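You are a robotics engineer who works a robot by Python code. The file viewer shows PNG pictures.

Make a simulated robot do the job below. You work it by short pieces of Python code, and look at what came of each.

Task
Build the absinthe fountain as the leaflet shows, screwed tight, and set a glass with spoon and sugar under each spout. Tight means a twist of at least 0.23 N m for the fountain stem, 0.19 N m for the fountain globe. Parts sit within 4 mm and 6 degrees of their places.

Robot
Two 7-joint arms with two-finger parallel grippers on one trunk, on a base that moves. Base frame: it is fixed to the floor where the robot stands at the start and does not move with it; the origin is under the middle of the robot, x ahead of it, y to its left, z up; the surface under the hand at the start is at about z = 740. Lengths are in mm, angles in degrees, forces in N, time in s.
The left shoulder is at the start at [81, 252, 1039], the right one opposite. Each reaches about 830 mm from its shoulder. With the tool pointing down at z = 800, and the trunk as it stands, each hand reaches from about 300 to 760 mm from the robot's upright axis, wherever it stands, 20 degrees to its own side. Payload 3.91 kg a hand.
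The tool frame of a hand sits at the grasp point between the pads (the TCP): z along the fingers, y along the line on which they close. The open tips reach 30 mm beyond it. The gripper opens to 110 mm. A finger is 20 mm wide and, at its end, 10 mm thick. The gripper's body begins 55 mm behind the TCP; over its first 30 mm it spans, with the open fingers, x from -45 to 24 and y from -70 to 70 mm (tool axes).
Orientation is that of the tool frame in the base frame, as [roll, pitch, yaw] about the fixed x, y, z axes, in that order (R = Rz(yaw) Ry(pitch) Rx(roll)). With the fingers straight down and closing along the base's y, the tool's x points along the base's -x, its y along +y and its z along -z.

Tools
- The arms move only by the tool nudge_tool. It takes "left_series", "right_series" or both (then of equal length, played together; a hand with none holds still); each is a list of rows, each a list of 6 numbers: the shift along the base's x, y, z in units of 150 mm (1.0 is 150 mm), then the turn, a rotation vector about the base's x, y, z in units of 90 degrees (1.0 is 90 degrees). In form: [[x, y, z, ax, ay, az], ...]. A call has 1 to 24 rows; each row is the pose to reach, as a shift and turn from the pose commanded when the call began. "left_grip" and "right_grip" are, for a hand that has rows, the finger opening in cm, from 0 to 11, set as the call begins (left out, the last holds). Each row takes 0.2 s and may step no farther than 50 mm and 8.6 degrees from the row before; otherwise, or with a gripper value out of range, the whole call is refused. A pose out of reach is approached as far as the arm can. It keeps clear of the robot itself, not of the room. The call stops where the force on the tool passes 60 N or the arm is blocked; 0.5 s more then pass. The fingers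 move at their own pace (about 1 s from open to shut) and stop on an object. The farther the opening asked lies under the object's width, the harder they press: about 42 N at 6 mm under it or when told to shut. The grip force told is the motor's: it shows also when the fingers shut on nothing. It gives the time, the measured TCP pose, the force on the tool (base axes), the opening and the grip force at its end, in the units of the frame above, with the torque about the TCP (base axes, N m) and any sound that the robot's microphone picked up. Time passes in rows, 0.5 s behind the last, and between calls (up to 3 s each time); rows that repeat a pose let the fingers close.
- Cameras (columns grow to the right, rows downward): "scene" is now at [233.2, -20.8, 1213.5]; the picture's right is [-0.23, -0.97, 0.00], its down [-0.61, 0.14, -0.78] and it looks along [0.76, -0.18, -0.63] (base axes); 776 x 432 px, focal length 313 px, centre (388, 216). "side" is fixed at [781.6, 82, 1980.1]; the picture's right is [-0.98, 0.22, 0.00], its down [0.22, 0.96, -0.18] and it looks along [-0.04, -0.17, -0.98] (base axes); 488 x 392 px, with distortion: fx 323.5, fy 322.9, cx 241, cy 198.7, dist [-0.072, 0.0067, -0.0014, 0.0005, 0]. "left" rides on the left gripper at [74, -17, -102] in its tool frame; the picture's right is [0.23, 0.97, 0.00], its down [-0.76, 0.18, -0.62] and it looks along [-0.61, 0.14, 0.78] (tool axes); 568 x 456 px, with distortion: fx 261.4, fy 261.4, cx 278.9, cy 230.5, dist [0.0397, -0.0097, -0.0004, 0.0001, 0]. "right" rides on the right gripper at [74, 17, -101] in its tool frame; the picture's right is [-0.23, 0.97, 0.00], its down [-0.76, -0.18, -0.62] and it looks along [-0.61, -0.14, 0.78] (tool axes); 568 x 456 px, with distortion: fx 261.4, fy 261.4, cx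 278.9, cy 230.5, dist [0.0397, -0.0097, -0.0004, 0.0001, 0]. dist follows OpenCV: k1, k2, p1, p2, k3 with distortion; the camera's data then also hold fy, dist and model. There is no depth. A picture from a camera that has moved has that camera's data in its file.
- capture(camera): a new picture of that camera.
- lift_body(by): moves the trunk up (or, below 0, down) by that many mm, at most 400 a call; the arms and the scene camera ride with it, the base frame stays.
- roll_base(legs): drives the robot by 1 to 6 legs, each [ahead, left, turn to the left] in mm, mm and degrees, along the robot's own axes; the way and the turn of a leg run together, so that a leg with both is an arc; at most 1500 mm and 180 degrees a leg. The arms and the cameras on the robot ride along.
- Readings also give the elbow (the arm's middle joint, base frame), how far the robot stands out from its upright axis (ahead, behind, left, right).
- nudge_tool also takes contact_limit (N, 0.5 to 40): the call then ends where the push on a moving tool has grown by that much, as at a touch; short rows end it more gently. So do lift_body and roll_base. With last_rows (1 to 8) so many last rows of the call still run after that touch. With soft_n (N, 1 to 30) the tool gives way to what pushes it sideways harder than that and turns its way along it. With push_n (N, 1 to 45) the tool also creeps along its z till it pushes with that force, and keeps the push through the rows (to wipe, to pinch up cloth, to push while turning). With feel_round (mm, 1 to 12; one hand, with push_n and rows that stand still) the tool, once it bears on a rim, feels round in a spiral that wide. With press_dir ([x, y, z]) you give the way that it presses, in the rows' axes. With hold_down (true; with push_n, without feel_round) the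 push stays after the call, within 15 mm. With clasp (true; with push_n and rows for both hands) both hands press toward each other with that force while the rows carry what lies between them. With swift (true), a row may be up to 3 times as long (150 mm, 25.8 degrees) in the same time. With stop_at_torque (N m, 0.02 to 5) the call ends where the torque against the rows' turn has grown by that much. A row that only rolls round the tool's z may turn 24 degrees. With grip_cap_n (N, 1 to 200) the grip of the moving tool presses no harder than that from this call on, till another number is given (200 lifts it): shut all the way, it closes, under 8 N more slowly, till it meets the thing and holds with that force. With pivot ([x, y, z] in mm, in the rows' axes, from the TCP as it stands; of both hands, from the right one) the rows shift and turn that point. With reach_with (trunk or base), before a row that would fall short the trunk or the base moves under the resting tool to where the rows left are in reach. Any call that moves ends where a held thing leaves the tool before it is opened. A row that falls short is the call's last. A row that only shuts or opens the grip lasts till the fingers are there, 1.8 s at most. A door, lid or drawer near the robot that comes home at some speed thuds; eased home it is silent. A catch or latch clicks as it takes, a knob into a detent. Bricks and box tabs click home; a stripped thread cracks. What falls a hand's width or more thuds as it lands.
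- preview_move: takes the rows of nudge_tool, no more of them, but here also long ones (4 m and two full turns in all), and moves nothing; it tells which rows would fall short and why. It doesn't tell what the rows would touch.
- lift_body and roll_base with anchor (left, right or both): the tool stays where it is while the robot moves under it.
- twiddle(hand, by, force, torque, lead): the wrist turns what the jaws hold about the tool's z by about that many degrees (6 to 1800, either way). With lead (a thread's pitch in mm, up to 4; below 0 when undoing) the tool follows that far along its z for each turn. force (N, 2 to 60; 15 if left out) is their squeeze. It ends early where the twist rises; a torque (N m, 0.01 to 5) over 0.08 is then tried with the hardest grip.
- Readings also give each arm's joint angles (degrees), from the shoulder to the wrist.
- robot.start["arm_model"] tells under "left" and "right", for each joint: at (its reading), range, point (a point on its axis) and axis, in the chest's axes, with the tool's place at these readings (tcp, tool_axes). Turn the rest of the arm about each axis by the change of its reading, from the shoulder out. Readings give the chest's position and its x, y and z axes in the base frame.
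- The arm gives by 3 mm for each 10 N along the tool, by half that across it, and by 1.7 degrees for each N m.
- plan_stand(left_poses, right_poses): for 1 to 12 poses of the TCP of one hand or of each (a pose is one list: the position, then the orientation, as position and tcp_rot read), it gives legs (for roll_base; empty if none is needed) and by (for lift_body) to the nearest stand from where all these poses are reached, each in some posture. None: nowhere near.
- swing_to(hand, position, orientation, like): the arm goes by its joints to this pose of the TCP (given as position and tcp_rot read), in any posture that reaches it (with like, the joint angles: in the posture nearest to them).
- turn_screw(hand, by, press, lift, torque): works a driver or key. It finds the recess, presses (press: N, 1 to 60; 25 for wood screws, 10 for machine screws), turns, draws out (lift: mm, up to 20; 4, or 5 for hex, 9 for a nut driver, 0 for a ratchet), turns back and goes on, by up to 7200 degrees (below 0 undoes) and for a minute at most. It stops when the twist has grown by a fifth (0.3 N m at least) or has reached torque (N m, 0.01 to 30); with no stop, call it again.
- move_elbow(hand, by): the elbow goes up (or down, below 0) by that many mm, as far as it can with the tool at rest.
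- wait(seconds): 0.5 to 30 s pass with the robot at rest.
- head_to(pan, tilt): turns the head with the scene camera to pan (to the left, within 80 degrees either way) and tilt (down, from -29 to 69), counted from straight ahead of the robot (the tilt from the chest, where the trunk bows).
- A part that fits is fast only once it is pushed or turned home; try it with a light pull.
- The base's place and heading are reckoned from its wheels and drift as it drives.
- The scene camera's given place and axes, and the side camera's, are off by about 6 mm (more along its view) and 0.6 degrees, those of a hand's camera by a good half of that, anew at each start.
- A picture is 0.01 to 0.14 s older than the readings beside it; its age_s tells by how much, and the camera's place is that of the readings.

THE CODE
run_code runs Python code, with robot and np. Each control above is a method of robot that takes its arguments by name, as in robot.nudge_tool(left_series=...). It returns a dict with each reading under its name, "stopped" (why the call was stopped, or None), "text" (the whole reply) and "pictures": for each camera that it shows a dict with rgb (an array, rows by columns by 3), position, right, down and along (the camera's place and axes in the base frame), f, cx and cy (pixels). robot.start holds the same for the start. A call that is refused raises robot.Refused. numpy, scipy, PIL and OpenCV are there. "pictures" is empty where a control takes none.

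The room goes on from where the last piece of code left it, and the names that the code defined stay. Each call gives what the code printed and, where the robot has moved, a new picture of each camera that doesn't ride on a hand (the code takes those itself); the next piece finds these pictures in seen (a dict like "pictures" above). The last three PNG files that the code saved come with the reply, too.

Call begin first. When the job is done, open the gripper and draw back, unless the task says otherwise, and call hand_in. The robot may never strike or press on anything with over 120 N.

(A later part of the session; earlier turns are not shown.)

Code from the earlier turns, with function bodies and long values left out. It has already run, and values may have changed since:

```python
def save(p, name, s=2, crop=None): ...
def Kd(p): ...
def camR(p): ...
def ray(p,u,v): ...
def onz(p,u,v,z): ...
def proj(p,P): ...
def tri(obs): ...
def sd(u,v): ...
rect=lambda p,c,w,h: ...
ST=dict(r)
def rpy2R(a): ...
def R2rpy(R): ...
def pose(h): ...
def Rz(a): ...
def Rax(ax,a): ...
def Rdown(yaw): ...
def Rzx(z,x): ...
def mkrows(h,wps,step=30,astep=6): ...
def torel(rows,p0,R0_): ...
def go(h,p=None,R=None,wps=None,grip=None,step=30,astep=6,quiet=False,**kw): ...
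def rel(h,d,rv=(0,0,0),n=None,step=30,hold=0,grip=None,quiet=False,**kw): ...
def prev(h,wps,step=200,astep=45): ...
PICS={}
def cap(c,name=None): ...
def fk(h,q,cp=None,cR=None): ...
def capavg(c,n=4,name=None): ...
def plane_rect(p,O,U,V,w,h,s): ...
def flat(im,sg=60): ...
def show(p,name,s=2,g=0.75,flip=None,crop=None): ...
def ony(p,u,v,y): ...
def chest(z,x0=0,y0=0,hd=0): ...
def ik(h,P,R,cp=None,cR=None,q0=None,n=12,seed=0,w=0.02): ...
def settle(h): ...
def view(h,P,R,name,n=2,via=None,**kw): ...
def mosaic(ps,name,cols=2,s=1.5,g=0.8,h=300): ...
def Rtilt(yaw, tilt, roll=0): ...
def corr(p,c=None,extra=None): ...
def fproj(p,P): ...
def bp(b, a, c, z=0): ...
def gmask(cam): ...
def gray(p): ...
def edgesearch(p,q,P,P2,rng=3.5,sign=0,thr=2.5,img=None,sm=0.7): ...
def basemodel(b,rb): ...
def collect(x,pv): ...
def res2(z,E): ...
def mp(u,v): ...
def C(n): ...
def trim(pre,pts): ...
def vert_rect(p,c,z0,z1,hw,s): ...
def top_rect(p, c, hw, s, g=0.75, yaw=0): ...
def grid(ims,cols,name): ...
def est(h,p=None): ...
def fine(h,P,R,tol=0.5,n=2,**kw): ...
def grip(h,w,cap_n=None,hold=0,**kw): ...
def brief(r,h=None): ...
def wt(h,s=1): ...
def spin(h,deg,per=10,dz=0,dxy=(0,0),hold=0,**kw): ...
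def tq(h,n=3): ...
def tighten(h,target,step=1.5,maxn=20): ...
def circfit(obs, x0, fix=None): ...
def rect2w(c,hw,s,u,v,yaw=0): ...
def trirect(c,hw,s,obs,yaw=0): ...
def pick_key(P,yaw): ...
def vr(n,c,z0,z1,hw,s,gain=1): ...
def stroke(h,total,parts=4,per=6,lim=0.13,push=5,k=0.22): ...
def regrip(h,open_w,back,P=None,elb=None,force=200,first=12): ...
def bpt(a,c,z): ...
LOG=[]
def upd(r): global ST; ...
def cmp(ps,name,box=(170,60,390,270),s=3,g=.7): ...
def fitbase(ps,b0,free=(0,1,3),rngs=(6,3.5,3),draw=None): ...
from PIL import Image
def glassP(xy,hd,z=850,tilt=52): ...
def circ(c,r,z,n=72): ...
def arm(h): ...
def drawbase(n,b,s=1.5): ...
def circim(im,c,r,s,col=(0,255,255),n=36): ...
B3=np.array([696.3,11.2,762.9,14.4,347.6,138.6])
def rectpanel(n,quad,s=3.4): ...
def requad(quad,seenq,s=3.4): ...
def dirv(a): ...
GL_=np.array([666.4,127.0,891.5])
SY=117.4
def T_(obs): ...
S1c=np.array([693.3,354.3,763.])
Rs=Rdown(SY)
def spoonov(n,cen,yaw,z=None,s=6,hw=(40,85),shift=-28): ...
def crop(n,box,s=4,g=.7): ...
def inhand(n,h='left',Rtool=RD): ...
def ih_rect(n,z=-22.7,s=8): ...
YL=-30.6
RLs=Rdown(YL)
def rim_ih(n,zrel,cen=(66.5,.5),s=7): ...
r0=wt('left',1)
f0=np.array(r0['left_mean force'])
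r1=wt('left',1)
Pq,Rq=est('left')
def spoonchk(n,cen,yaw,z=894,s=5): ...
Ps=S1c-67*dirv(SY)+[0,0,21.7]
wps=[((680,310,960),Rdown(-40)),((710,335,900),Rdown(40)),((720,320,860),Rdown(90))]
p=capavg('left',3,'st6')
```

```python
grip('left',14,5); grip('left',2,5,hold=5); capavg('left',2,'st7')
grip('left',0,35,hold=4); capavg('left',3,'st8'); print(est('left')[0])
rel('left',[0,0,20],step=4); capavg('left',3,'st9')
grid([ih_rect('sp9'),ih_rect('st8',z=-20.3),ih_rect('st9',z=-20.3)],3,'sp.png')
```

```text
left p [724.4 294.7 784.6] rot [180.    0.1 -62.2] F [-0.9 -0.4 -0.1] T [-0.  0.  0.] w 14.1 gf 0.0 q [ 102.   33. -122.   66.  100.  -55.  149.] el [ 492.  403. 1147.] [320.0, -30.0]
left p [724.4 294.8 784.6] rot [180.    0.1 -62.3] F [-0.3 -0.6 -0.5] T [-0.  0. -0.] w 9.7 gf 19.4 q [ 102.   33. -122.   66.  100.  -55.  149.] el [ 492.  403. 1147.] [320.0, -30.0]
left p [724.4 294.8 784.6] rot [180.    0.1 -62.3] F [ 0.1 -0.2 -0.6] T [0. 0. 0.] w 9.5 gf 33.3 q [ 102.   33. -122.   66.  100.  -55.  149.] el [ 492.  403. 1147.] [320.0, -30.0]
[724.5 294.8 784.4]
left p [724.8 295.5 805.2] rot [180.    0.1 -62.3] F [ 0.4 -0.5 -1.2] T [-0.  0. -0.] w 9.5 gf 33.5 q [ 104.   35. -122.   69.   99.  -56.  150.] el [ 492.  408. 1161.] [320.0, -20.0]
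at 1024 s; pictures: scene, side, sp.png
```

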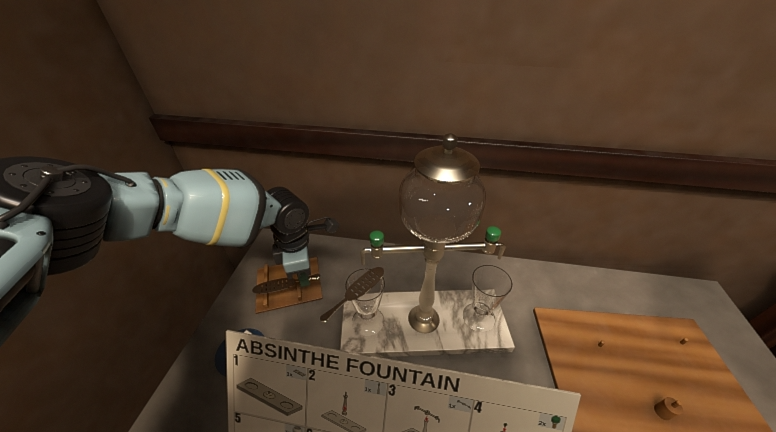

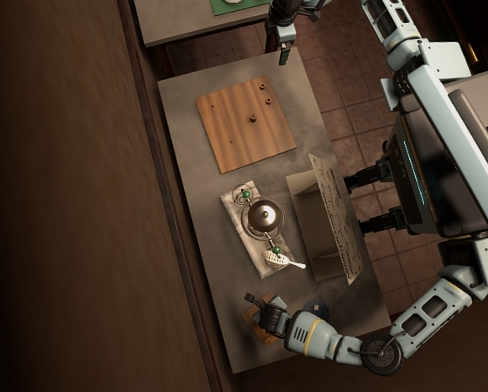

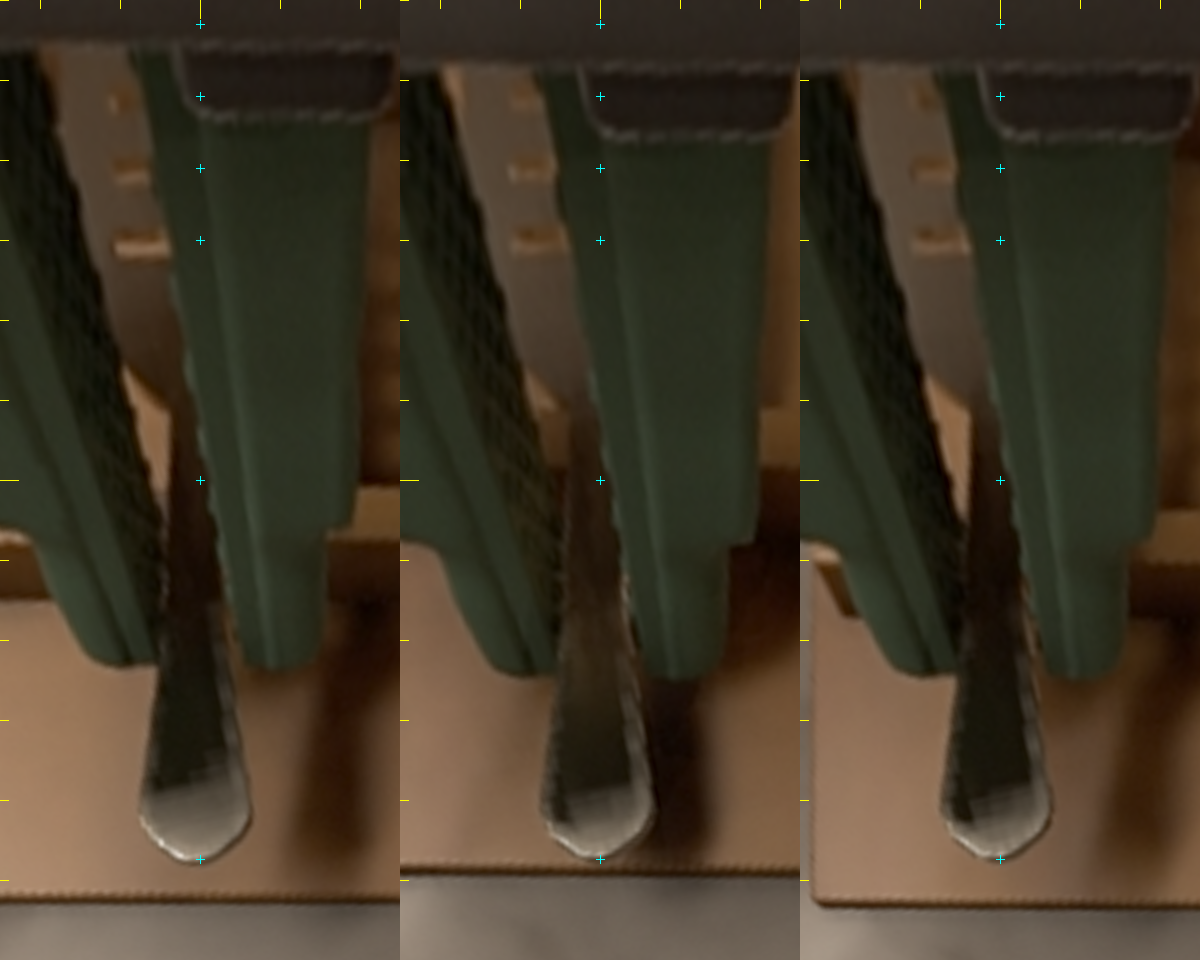

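```python
YR=59.4; RRs=Rdown(YR)
wps=[((715,330,900),Rdown(110)),((660,360,1000),Rdown(80)),((610,330,1080),RRs)]
prev('left',wps,step=60,astep=15)
go('left',wps=wps,step=22,astep=5); print(arm('left'))
GR_=np.r_[bp(B3,-119.5,0)[0][:2],891.5]; print(GR_)
PR=np.r_[GR_[:2],0]-Rz(YR)@np.array([67,.9,0])+[0,0,914.7]
for st in [(130,-450),(120,-550),(110,-620),(100,-700)]:
    cp,cR=chest(1211,st[0],st[1],0)
    o=ik('left',PR,RRs,cp,cR,q0=ST['left_joint angles'],n=3)
    print(st,[(round(m),q.round(),e.round()) for m,q,e in o[:2]])
```

```text
every row is in reach
left p [ 610.2  329.4 1080.7] rot [ 179.6   -0.3 -120.7] F [-0.3 -0.4  0.2] T [-0.  0. -0.] w 9.5 gf 33.6 q [ 139.   62. -116.  109.  104.  -86.  103.] el [ 368.  519. 1283.] [270.0, -70.0]
[[ 369.  520. 1283.]
 [ 460.  473. 1284.]
 [ 611.  330. 1270.]
 [ 611.  330. 1215.]]
[ 726.  -104.5  891.5]
(130, -450) [(40, array([ 106.,   41., -104.,   80.,   91.,  -75.,   98.]), array([ 443.,   -0., 1186.])), (35, array([ 99.,  42., -93.,  80.,  85., -80.,  98.]), array([ 438.,    2., 1162.]))]
(120, -550) [(35, array([ 98.,  48., -91.,  72.,  86., -80.,  83.]), array([ 404.,  -69., 1161.])), (35, array([ 98.,  48., -91.,  72.,  86., -80.,  83.]), array([ 404.,  -69., 1161.]))]
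(110, -620) [(36, array([ 98.,  49., -91.,  60.,  89., -79.,  70.]), array([ 391., -136., 1162.])), (35, array([ 97.,  49., -89.,  60.,  87., -80.,  70.]), array([ 390., -136., 1159.]))]
(100, -700) [(35, array([ 98.,  45., -90.,  37.,  92., -80.,  51.]), array([ 398., -235., 1159.])), (34, array([ 96.,  45., -84.,  37.,  87., -81.,  51.]), array([ 397., -235., 1153.]))]
at 1027 s; pictures: scene, side
```

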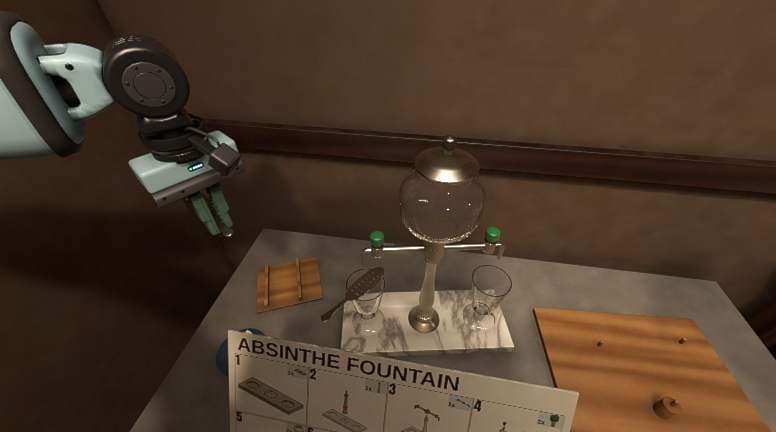

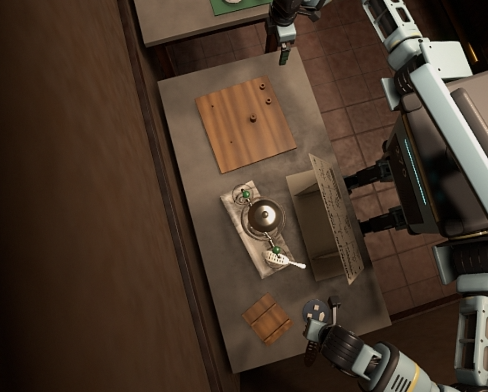

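```python
r=upd(robot.roll_base(legs=[[-260,0,0],[0,-595,0]])); print(r['stopped'], r['robot x, y, heading']); brief(r,'left')
r=upd(robot.head_to(pan=0,tilt=62))
p=capavg('scene',2,'legs'); show(p,'a.png',s=2,g=.55)
p=capavg('side',2,'legs_side'); show(p,'b.png',s=3,g=.6,crop=(200,0,488,250))
```

```text
None [-83.5, -609.4, 0.3]
left p [ 362.9 -271.4 1080.3] rot [ 179.9   -0.1 -120.8] F [-0.6 -0.5 -0.1] T [-0. -0.  0.] w 9.5 gf 33.0 q [ 138.   62. -116.  109.  103.  -86.  103.] el [ 120.  -79. 1280.]
at 1036 s; pictures: scene, side, a.png, b.png
```

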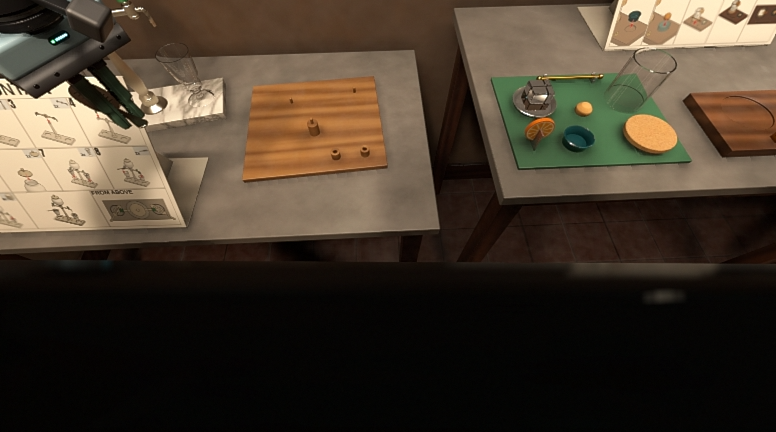

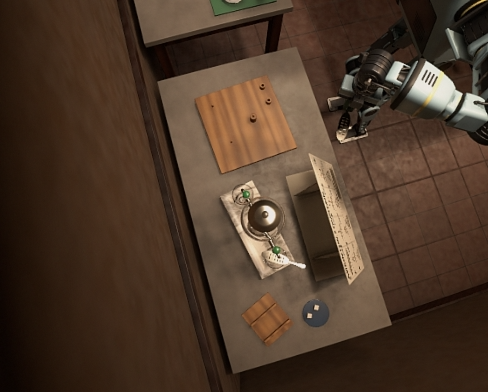

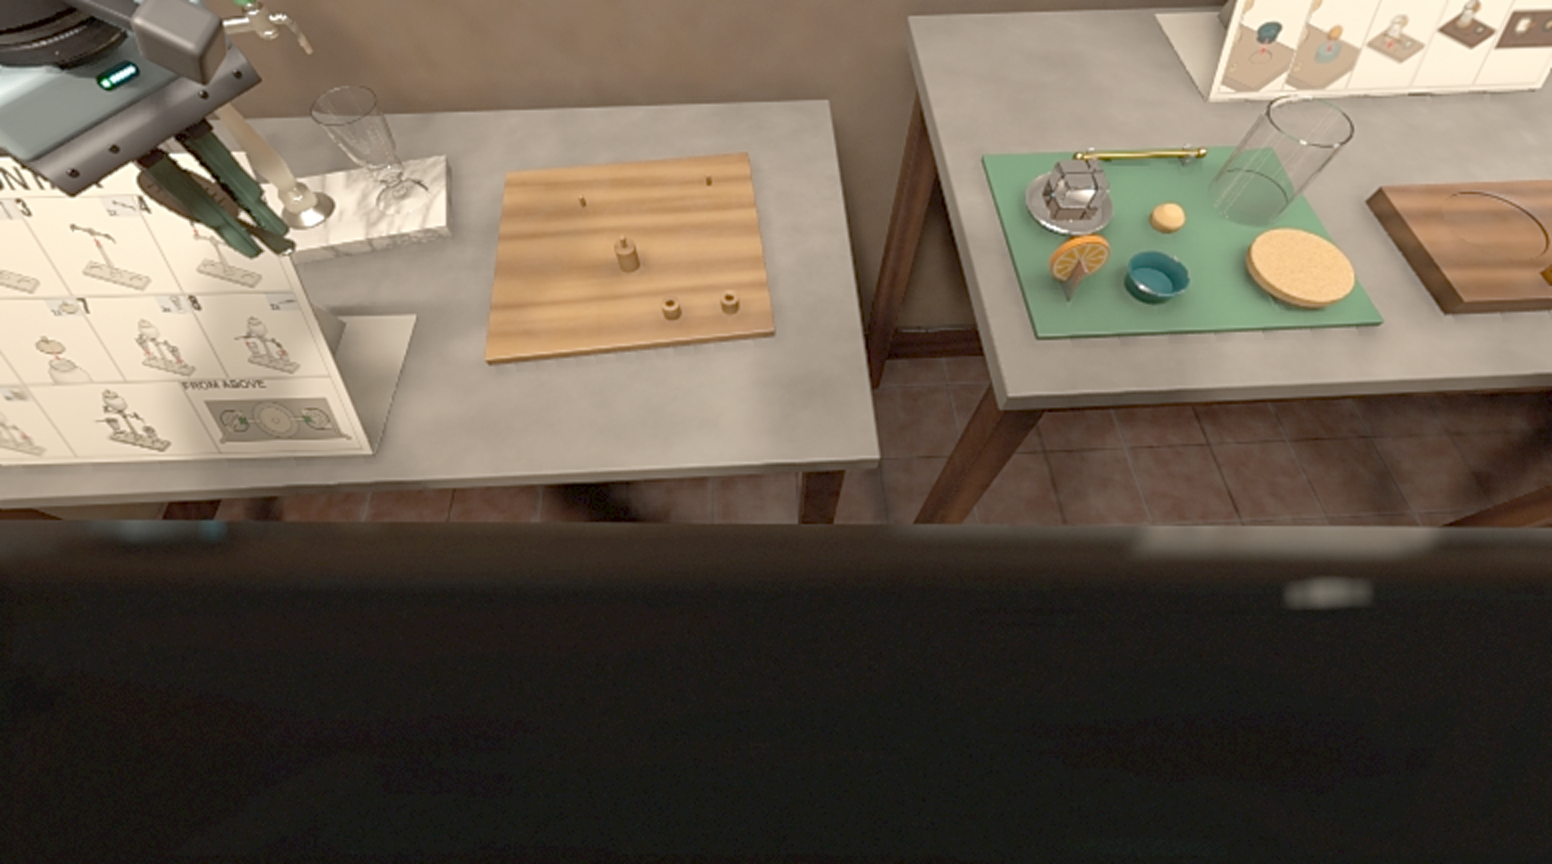

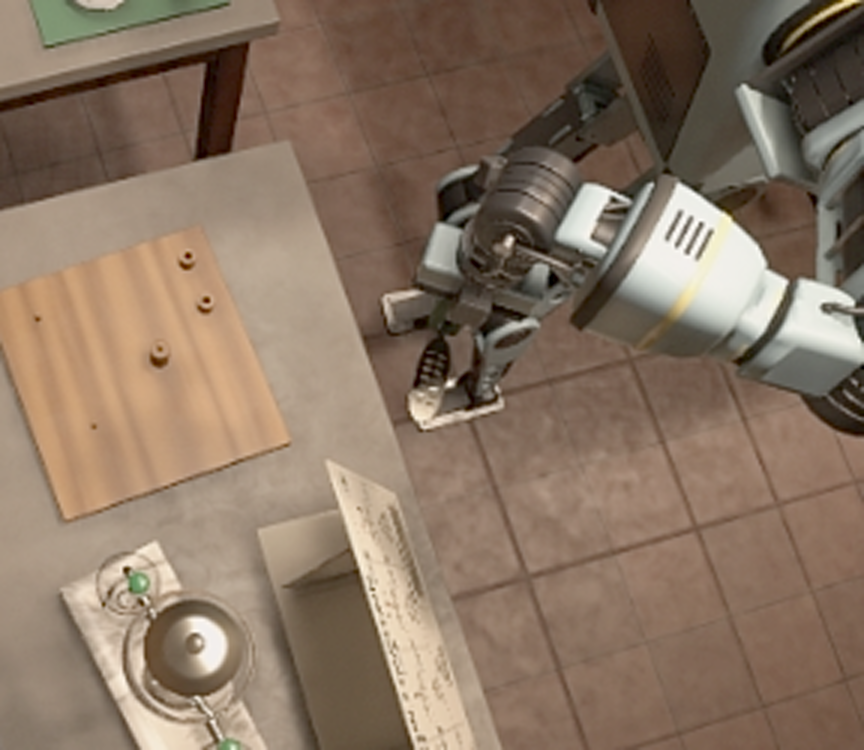

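```python
p=PICS['legs_side']
print('foot front',onz(p,200+383/3,310/3,15),onz(p,200+412/3,415/3,15)); print('table corner',onz(p,200+290/3,143/3,740))
p=PICS['legs']; print('corner',onz(p,439,230,740), 'leg top', onz(p,402,237,700), onz(p,421,236,700))
```

```text
foot front [   7.7 -759.3   15. ] [  12.9 -510.7   15. ]
table corner [ 352.4 -730.3  740. ]
corner [ 352.5 -720.4  740. ] leg top [ 353.4 -641.2  700. ] [ 356.1 -685.   700. ]
at 1036 s; pictures: none, as the robot has not moved
```

```python
r=upd(robot.roll_base(legs=[[195,0,0]])); print(r['stopped'], r['robot x, y, heading']); brief(r,'left')
r=upd(robot.head_to(pan=38,tilt=35))
w1=(np.array([660,-260,1000.]),Rdown(YR)); w2=(np.array([735,-230,975.]),Rdown(95))
prev('left',[w1,w2,(PR+[0,0,10],RRs)],step=60,astep=15)
p=view('left',*w1,'sr1',n=3); print(arm('left')); show(p,'a.png')
```

```text
stopped in leg 1: the robot was blocked (the scanner: something stands in the base's way); the commanded pose is now the measured one [93.3, -607.4, 0.2]
left p [ 538.4 -268.2 1078.6] rot [ 179.9   -0.2 -120.8] F [-1.3  0.3 -0.3] T [ 0. -0. -0.] w 9.5 gf 33.4 q [ 138.   62. -116.  109.  103.  -86.  103.] el [ 296.  -74. 1283.]
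STOPPED stopped in leg 1: the robot was blocked (the scanner: something stands in the base's way); the commanded pose is now the measured one
  >> ['stops so far: 1', "stopped in leg 1: the robot was blocked (the scanner: something stands in the base's way); the commanded pose is now the measured one"]
every row is in reach
left p [ 660.  -261.1 1001.3] rot [ 179.9   -0.2 -120.8] F [0.1 0.5 0.1] T [ 0. -0. -0.] w 9.5 gf 33.6 q [ 123.   45. -116.   78.  104.  -77.   88.] el [ 380. -139. 1258.] [260.0, -80.0]
  >> ['stops so far: 1']
[[ 383. -140. 1254.]
 [ 482. -162. 1239.]
 [ 660. -260. 1191.]
 [ 660. -261. 1136.]]
at 1045 s; pictures: scene, side, a.png
```

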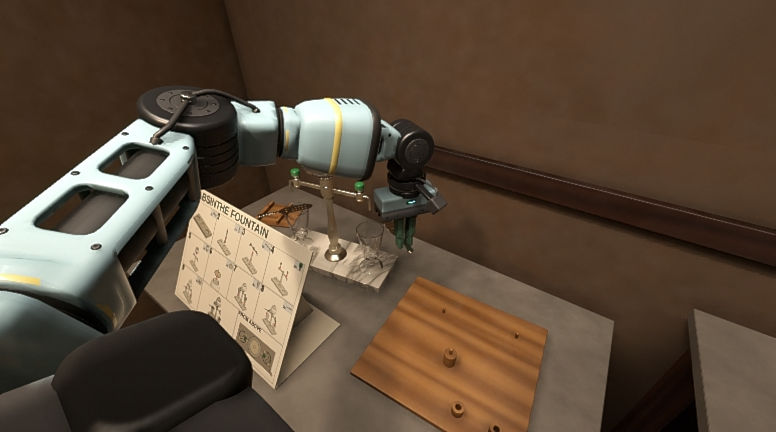

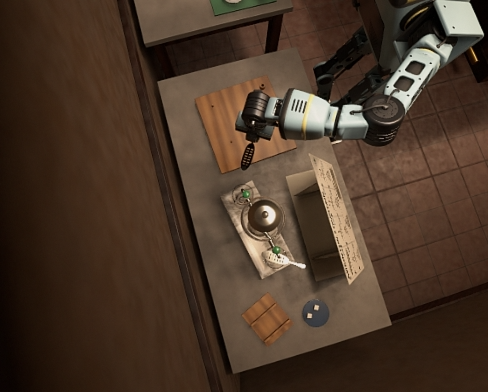

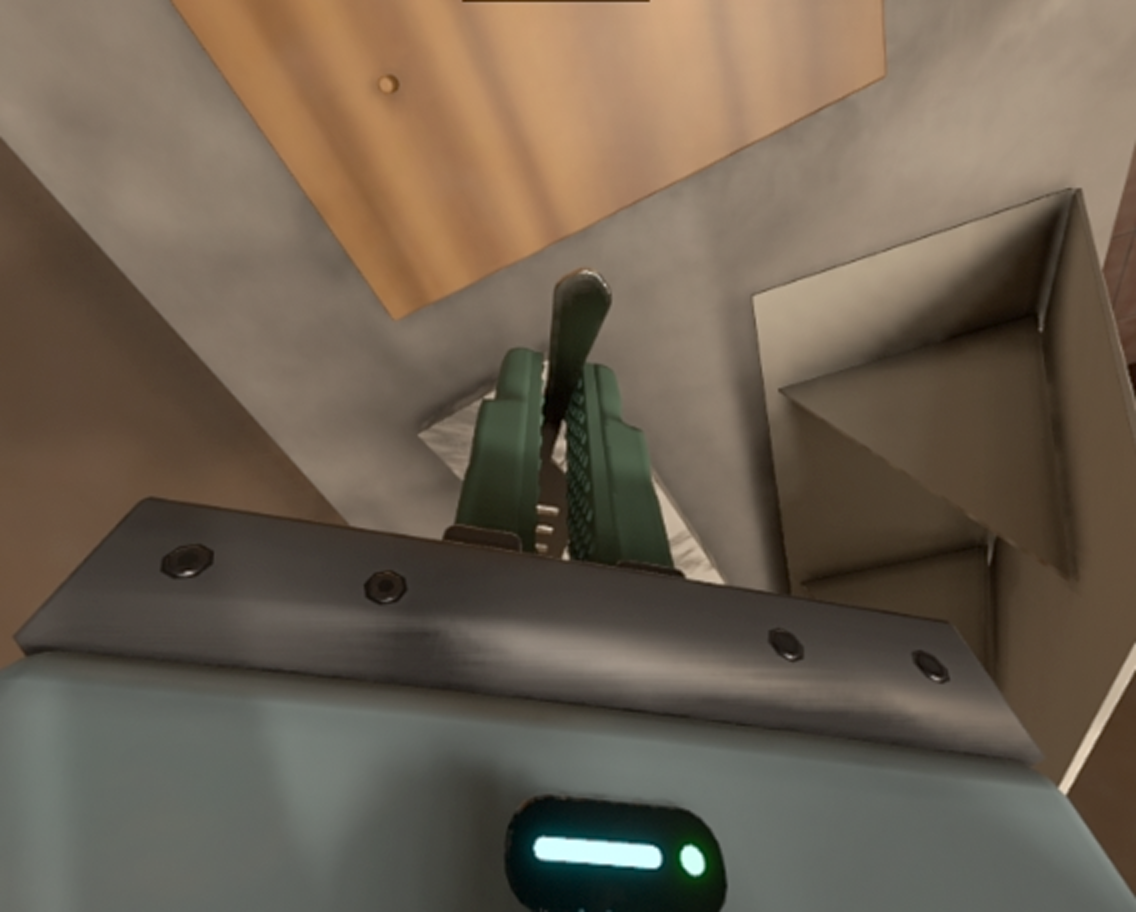

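```python
print(LOG[-3:])
wA=(np.array([660,-265,975.]),Rtilt(20,22)); wB=(np.array([720,-265,975.]),Rtilt(125,22))
prev('left',[wA,(np.array([690,-275,985.]),Rtilt(70,15)),wB],step=60,astep=15)
go('left',wps=[wA],step=15,astep=4); wt('left',.5); capavg('left',3,'sr2'); print(arm('left'))
go('left',wps=[(np.array([690,-275,985.]),Rtilt(70,15)),wB],step=15,astep=5); wt('left',.5); capavg('left',3,'sr3'); print(arm('left'))
for n in ['sr1','sr2','sr3']: fitbase([n],B3,rngs=(12,6,3.5,3))
B4=fitbase(['sr1','sr2','sr3'],B3,rngs=(12,6,3.5,3))
grid([drawbase(n,B4) for n in ['sr2','sr3']],2,'glb.png')
GR_=np.r_[bp(B4,-119.5,0)[0][:2],891.5]; print(GR_)
grid([circim(top_rect(C(n),GR_,55,5),(275,275),36.3,5,n=72) for n in ['sr2','sr3']],2,'sp.png')
```

```text
[]
every row is in reach
left p [ 658.8 -264.7  975.7] rot [-179.8   22.5 -159.8] F [ 0.5  0.4 -1.6] T [-0. -0. -0.] w 9.5 gf 34.1 q [ 124.   51. -120.   98.   75.  -62.   72.] el [ 357. -114. 1250.] [240.0, -100.0]
  >> ['stops so far: 1']
left p [ 658.6 -264.7  975.7] rot [-179.7   22.4 -159.8] F [-0.1  0.5 -0.3] T [-0.  0.  0.] w 9.5 gf 33.2 q [ 124.   51. -120.   98.   75.  -62.   72.] el [ 355. -114. 1251.]
  >> ['stops so far: 1']
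[[ 357. -113. 1252.]
 [ 446. -155. 1222.]
 [ 591. -288. 1152.]
 [ 610. -281. 1101.]]
left p [ 720.8 -264.5  975.6] rot [180.   21.8 -55.1] F [ 0.   0.7 -0.3] T [ 0. -0. -0.] w 9.5 gf 33.4 q [ 111.   17. -117.   32.   99.  -94.  138.] el [ 461. -286. 1202.] [310.0, -30.0]
  >> ['stops so far: 1']
left p [ 720.8 -264.3  975.7] rot [180.   21.7 -55.1] F [-0.2 -0.8  0.2] T [-0. -0.  0.] w 9.5 gf 33.7 q [ 111.   17. -117.   32.   99.  -94.  138.] el [ 460. -284. 1202.]
  >> ['stops so far: 1']
[[ 460. -285. 1203.]
 [ 563. -279. 1195.]
 [ 762. -322. 1152.]
 [ 751. -306. 1101.]]
base [702.2  18.5 762.9  14.5] n 11 med 0.23
base [704.6  15.5 762.9  14.3] n 81 med 0.25
base [702.7  15.5 762.9  14.3] n 77 med 0.13
base [703.1  15.  762.9  14.3] n 172 med 0.39
[ 732.7 -100.8  891.5]
at 1053 s; pictures: scene, side, glb.png, sp.png
```

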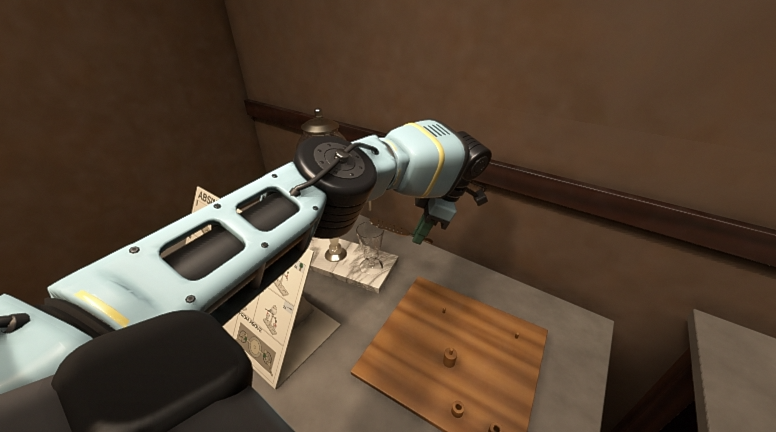

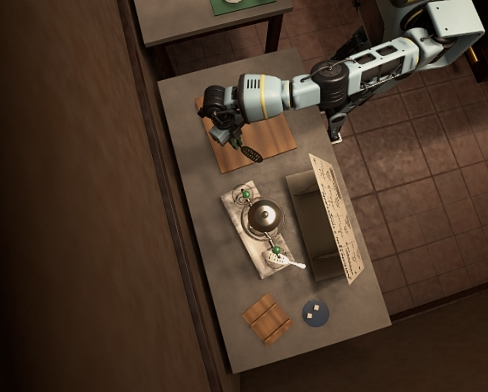

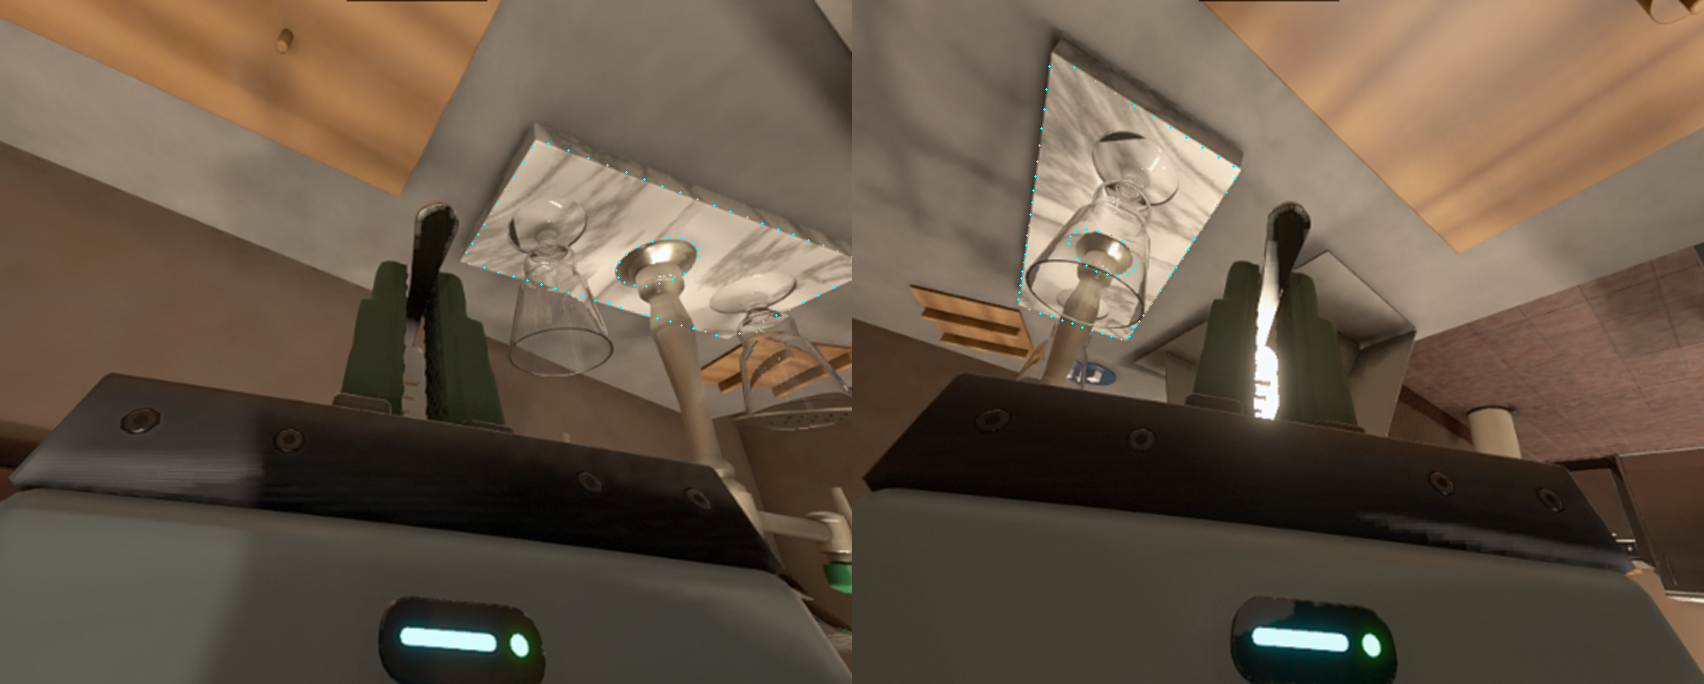

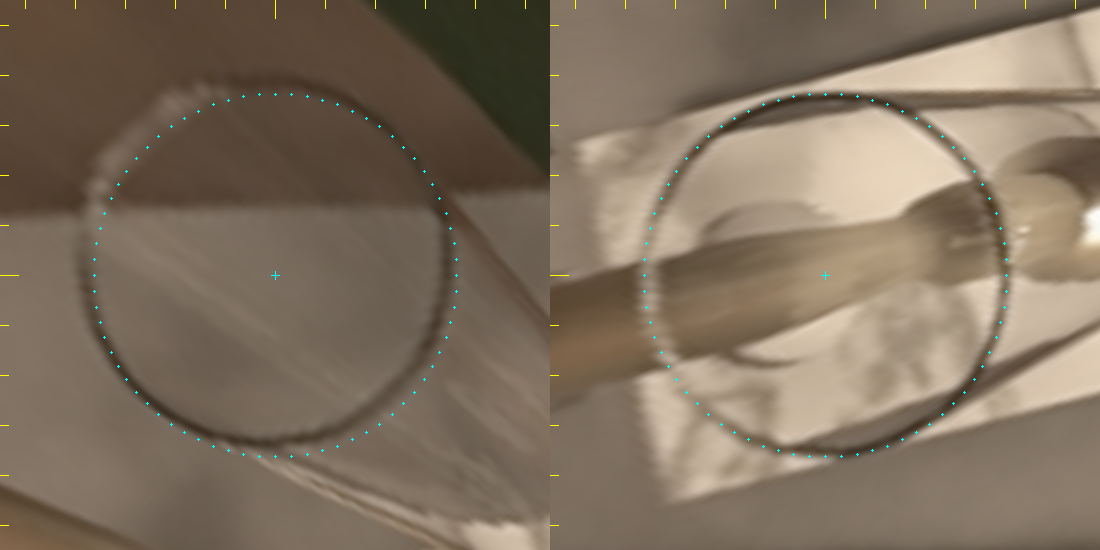

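```python
GR_=np.array([733.2,-100.8,891.5]); YR=14.3+45-0.3; RRs=Rdown(YR)
PR=np.r_[GR_[:2],0]-Rz(YR)@np.array([67,.9,0])+[0,0,914.7]; print(PR)
go('left',wps=[((710,-270,965),Rtilt(90,8)),(PR+[5,-95,16],RRs)],step=15,astep=5); print(arm('left'))
r=go('left',PR+[25,-45,14],RRs,step=10,contact_limit=2); wt('left',.5); capavg('left',3,'sr4')
r=go('left',PR+[0,0,8],RRs,step=8,contact_limit=2)
fine('left',PR+[0,0,8],RRs,contact_limit=2); p=capavg('left',3,'sr5'); print(arm('left'))
Pq,_=est('left')
grid([rim_ih('sr5',891.5-Pq[2],cen=(67,.9)),circim(top_rect(C('sr4'),GR_,(50,40),7,yaw=YR),(350,280),36.3,7,n=72)],2,'sp.png')
grid([ih_rect('st9',z=-20.3),ih_rect('sr5',z=-20.3)],2,'a.png')
p=capavg('scene',3,'gls'); show(p,'gls.png',s=6,crop=(270,130,470,300))
```

```text
[ 699.5 -158.7  914.7]
left p [ 706.8 -253.2  930. ] rot [ 179.7    0.  -120.8] F [0.4 0.2 0.6] T [-0.  0. -0.] w 9.5 gf 33.3 q [ 111.   37. -111.   59.  102.  -74.   80.] el [ 416. -177. 1202.] [250.0, -90.0]
  >> ['stops so far: 1']
[[ 418. -178. 1201.]
 [ 518. -183. 1179.]
 [ 706. -252. 1120.]
 [ 706. -252. 1065.]]
left p [ 722.8 -204.3  928.5] rot [-180.     0.1 -121.1] F [ 0.8  0.1 -0.4] T [-0.  0.  0.] w 9.5 gf 33.3 q [ 108.   35. -109.   46.  103.  -76.   68.] el [ 421. -188. 1188.] [240.0, -100.0]
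  >> ['stops so far: 1']
left p [ 722.8 -204.2  928.6] rot [-180.     0.1 -121.1] F [-0.7 -0.4 -0.1] T [-0.  0. -0.] w 9.5 gf 33.4 q [ 108.   35. -109.   46.  103.  -76.   68.] el [ 420. -187. 1188.]
  >> ['stops so far: 1']
left p [ 699.3 -158.2  923.4] rot [ 180.     0.  -120.9] F [-0.6  0.3 -0.6] T [-0.  0. -0.] w 9.5 gf 32.7 q [ 108.   42. -110.   50.  103.  -74.   65.] el [ 401. -153. 1191.] [230.0, -110.0]
  >> ['stops so far: 1']
fine left [ 698.9 -159.3  922.2] err [-0.5 -0.6 -0.5] [ 0.1 -0.  -0. ]
[[ 400. -155. 1190.]
 [ 499. -137. 1169.]
 [ 699. -160. 1112.]
 [ 699. -160. 1057.]]
at 1064 s; pictures: scene, side, sp.png, a.png, gls.png
```

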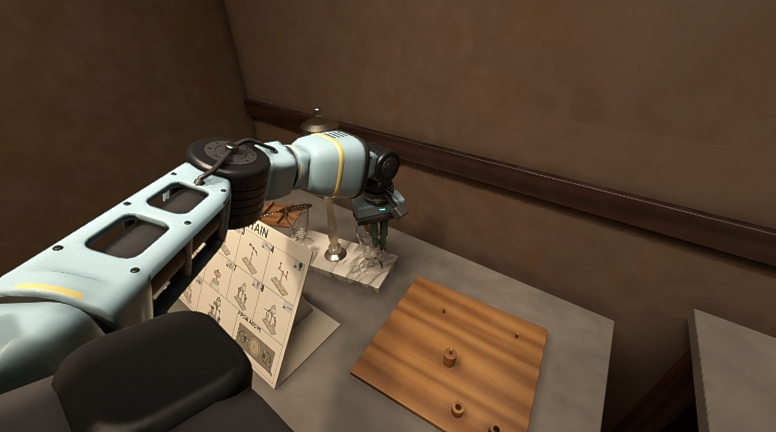

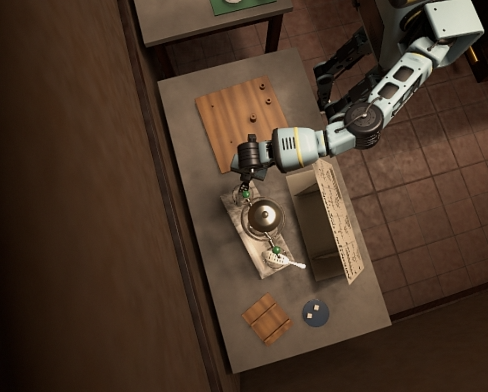

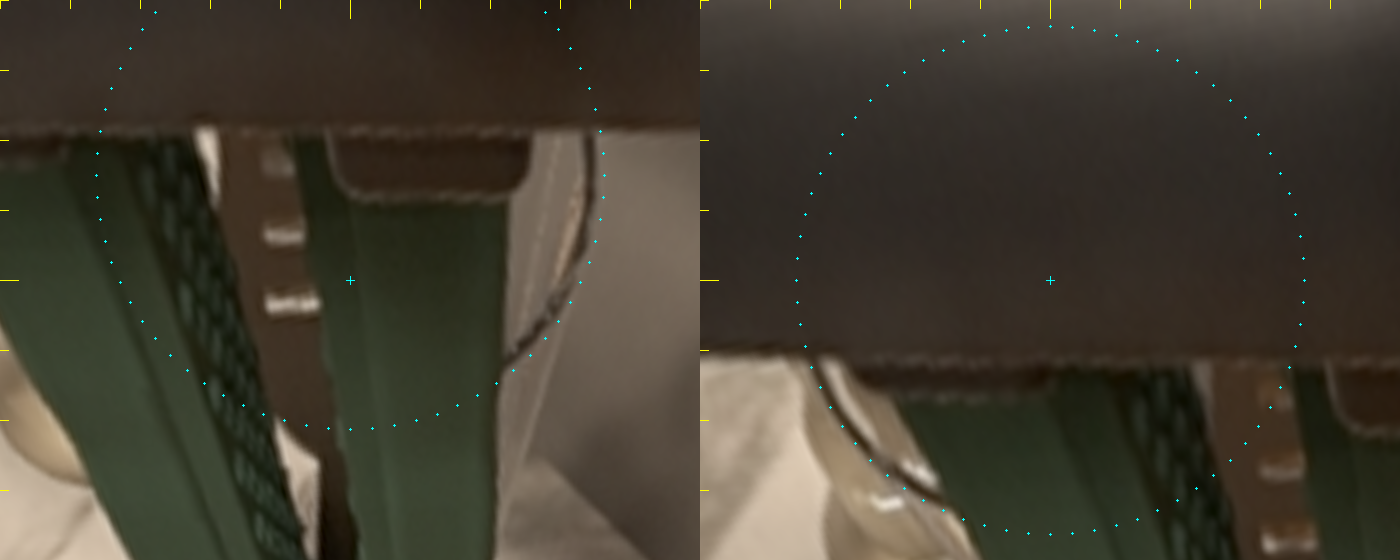

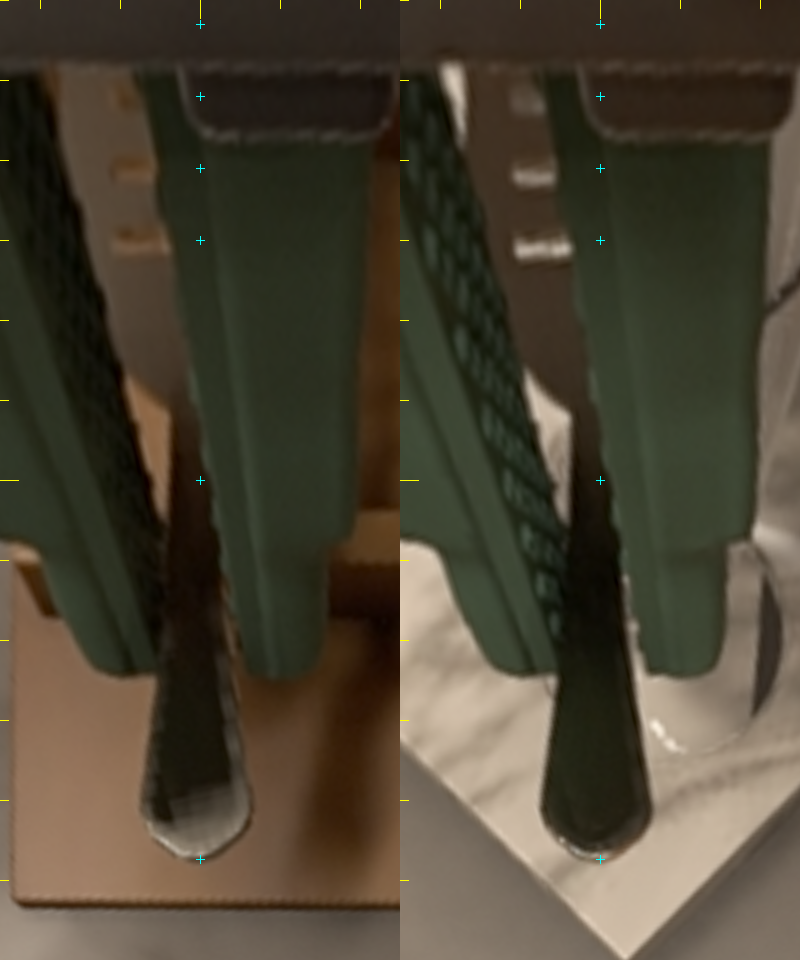

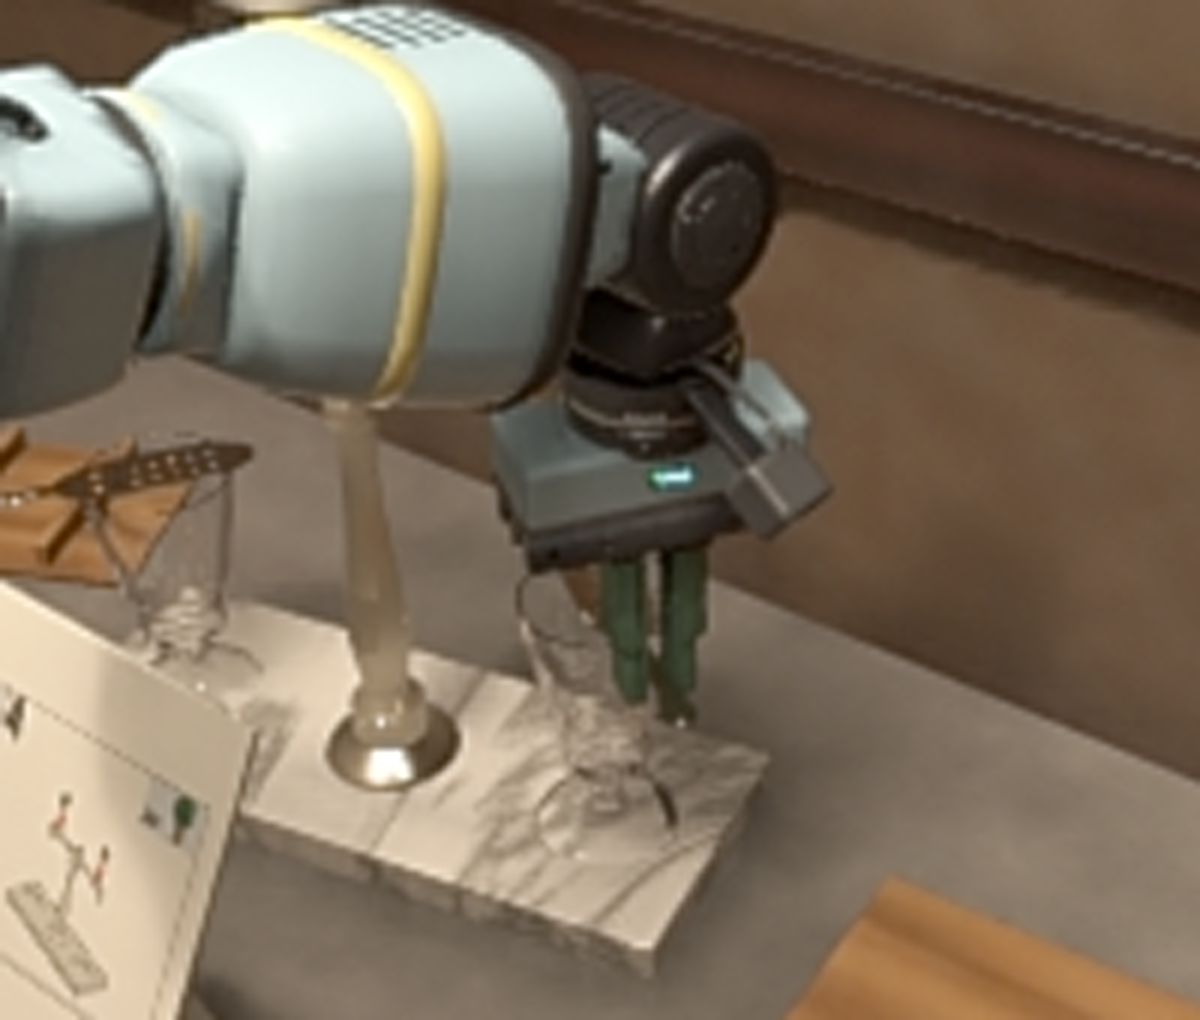

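```python
d=Rz(YR)@np.array([.5,1.4,-4.])
rel('left',d,n=4,hold=1,contact_limit=1.5); capavg('left',3,'sr6'); P6,_=est('left')
r=rel('left',[0,0,-6],n=10,contact_limit=1.2)
r1=wt('left',1); Pq,Rq=est('left'); print(Pq)
p=capavg('left',3,'sr7')
grid([rim_ih('sr6',891.5-P6[2],cen=(67,.9)),rim_ih('sr7',891.5-Pq[2],cen=(67,.9))],2,'sp.png')
```

```text
left p [ 698.9 -158.1  920.4] rot [-180.     0.2 -121. ] F [ 0.3 -0.4 -0.3] T [0. 0. 0.] w 9.5 gf 33.5 q [ 108.   42. -110.   50.  103.  -74.   65.] el [ 400. -155. 1186.] [230.0, -110.0]
  >> ['stops so far: 1']
left p [ 699.7 -157.1  914. ] rot [-179.8    0.  -121.1] F [-0.3  0.2  0.2] T [-0. -0.  0.] w 9.5 gf 33.7 q [ 107.   42. -110.   49.  103.  -73.   65.] el [ 398. -159. 1183.] [230.0, -110.0]
STOPPED stopped in row 10 (left hand): the force on the tool changed by as much as was asked; the commanded pose now lies on the row's line, as far along as the tool got
  >> ['stops so far: 1', "stopped in row 10 (left hand): the force on the tool changed by as much as was asked; the commanded pose now lies on the row's line, as far along as the tool got"]
left p [ 699.8 -157.1  914. ] rot [-179.8    0.  -121.1] F [-0.4 -0.9 -1. ] T [-0.  0.  0.] w 9.5 gf 33.3 q [ 107.   42. -110.   49.  103.  -73.   65.] el [ 400. -156. 1184.]
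  >> ['stops so far: 1']
[ 699.8 -156.5  914.5]
at 1068 s; pictures: scene, side, sp.png
```

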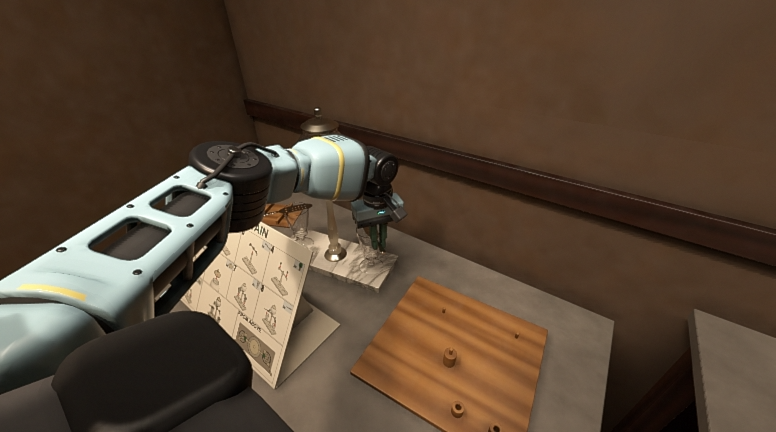

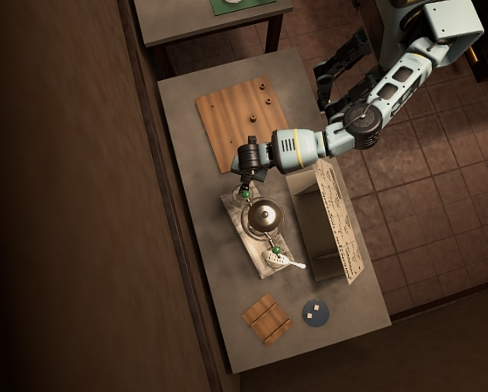

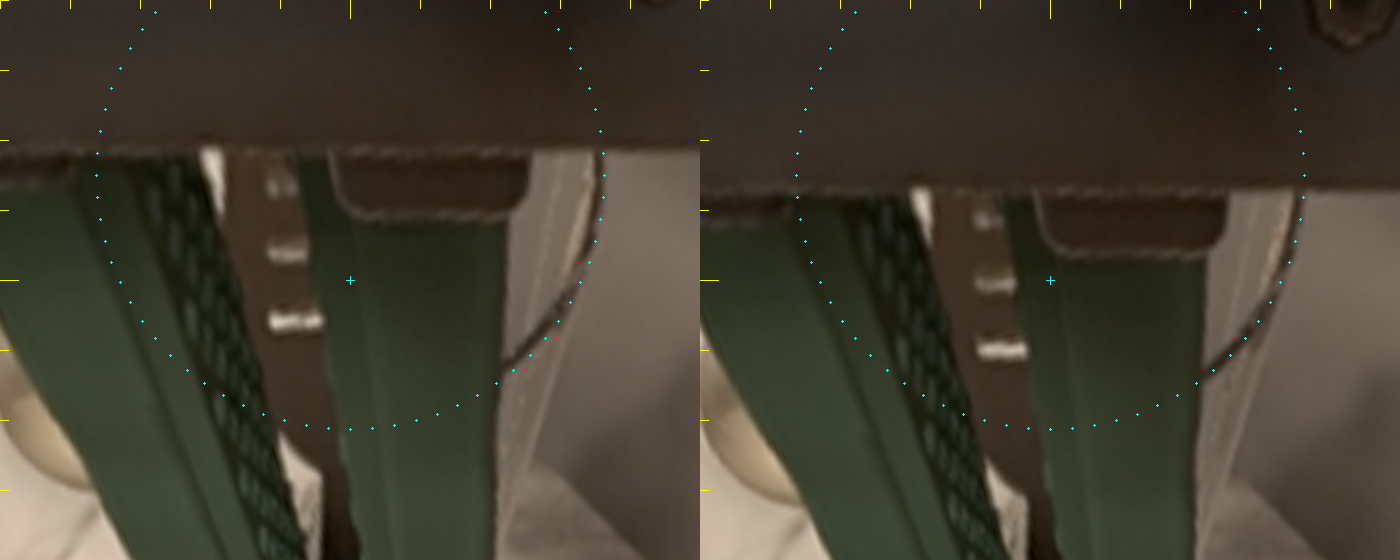

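```python
def brief(r,h=None,_b=globals().get('_brief0',brief)):
    import io,contextlib
    s=io.StringIO()
    with contextlib.redirect_stdout(s): _b(r,h)
    print('\n'.join(l for l in s.getvalue().rstrip('\n').split('\n') if l.strip()!=">> ['stops so far: 1']"))
grip('left',14,5,hold=2); grip('left',26); capavg('left',2,'sr8')
r=rel('left',[0,0,22],step=6,contact_limit=2); capavg('left',2,'sr9')
r=go('left',np.array([705,-250,950.]),RRs,step=15,contact_limit=3)
p=view('left',np.array([735,-215,985.]),Rtilt(100,12),'sr10',n=3,grip=100); print(arm('left'))
show(p,'sp2.png')
grid([spoonchk(n,GR_,59.3) for n in ['sr8','sr9','sr10']],3,'sp.png')
p=capavg('scene',3,'gls'); show(p,'gls.png',s=6,crop=(250,130,450,300))
```

```text
left p [ 699.8 -157.1  913.9] rot [-179.8    0.  -121.1] F [ 0.   0.4 -0.4] T [ 0.  0. -0.] w 13.6 gf 0.0 q [ 107.   42. -110.   49.  103.  -73.   65.] el [ 402. -156. 1185.] [230.0, -110.0]
left p [ 699.8 -157.1  914. ] rot [-179.7    0.  -121.2] F [0.3 0.2 0.3] T [-0.  0.  0.] w 25.5 gf 0.2 q [ 107.   42. -110.   49.  103.  -73.   65.] el [ 402. -156. 1185.] [230.0, -110.0]
left p [ 699.  -157.2  936.7] rot [-179.8   -0.1 -121. ] F [ 0.  -0.4  1.2] T [-0.  0.  0.] w 25.5 gf 0.1 q [ 109.   43. -109.   51.  102.  -76.   66.] el [ 399. -152. 1194.] [230.0, -110.0]
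left p [ 704.5 -251.3  949.6] rot [-179.8   -0.1 -121. ] F [-0.4  0.   0.5] T [-0.  0.  0.] w 25.5 gf 0.0 q [ 112.   38. -109.   60.  101.  -76.   79.] el [ 415. -174. 1206.] [250.0, -90.0]
left p [ 735.6 -214.6  985.1] rot [179.8  11.7 -79.6] F [ 0.2  0.3 -0.2] T [-0. -0. -0.] w 99.8 gf 0.0 q [ 115.   29. -114.   43.   98.  -84.  113.] el [ 440. -220. 1218.] [280.0, -60.0]
[[ 439. -221. 1219.]
 [ 541. -213. 1210.]
 [ 742. -253. 1170.]
 [ 740. -242. 1117.]]
at 1078 s; pictures: scene, side, sp2.png, sp.png, gls.png
```

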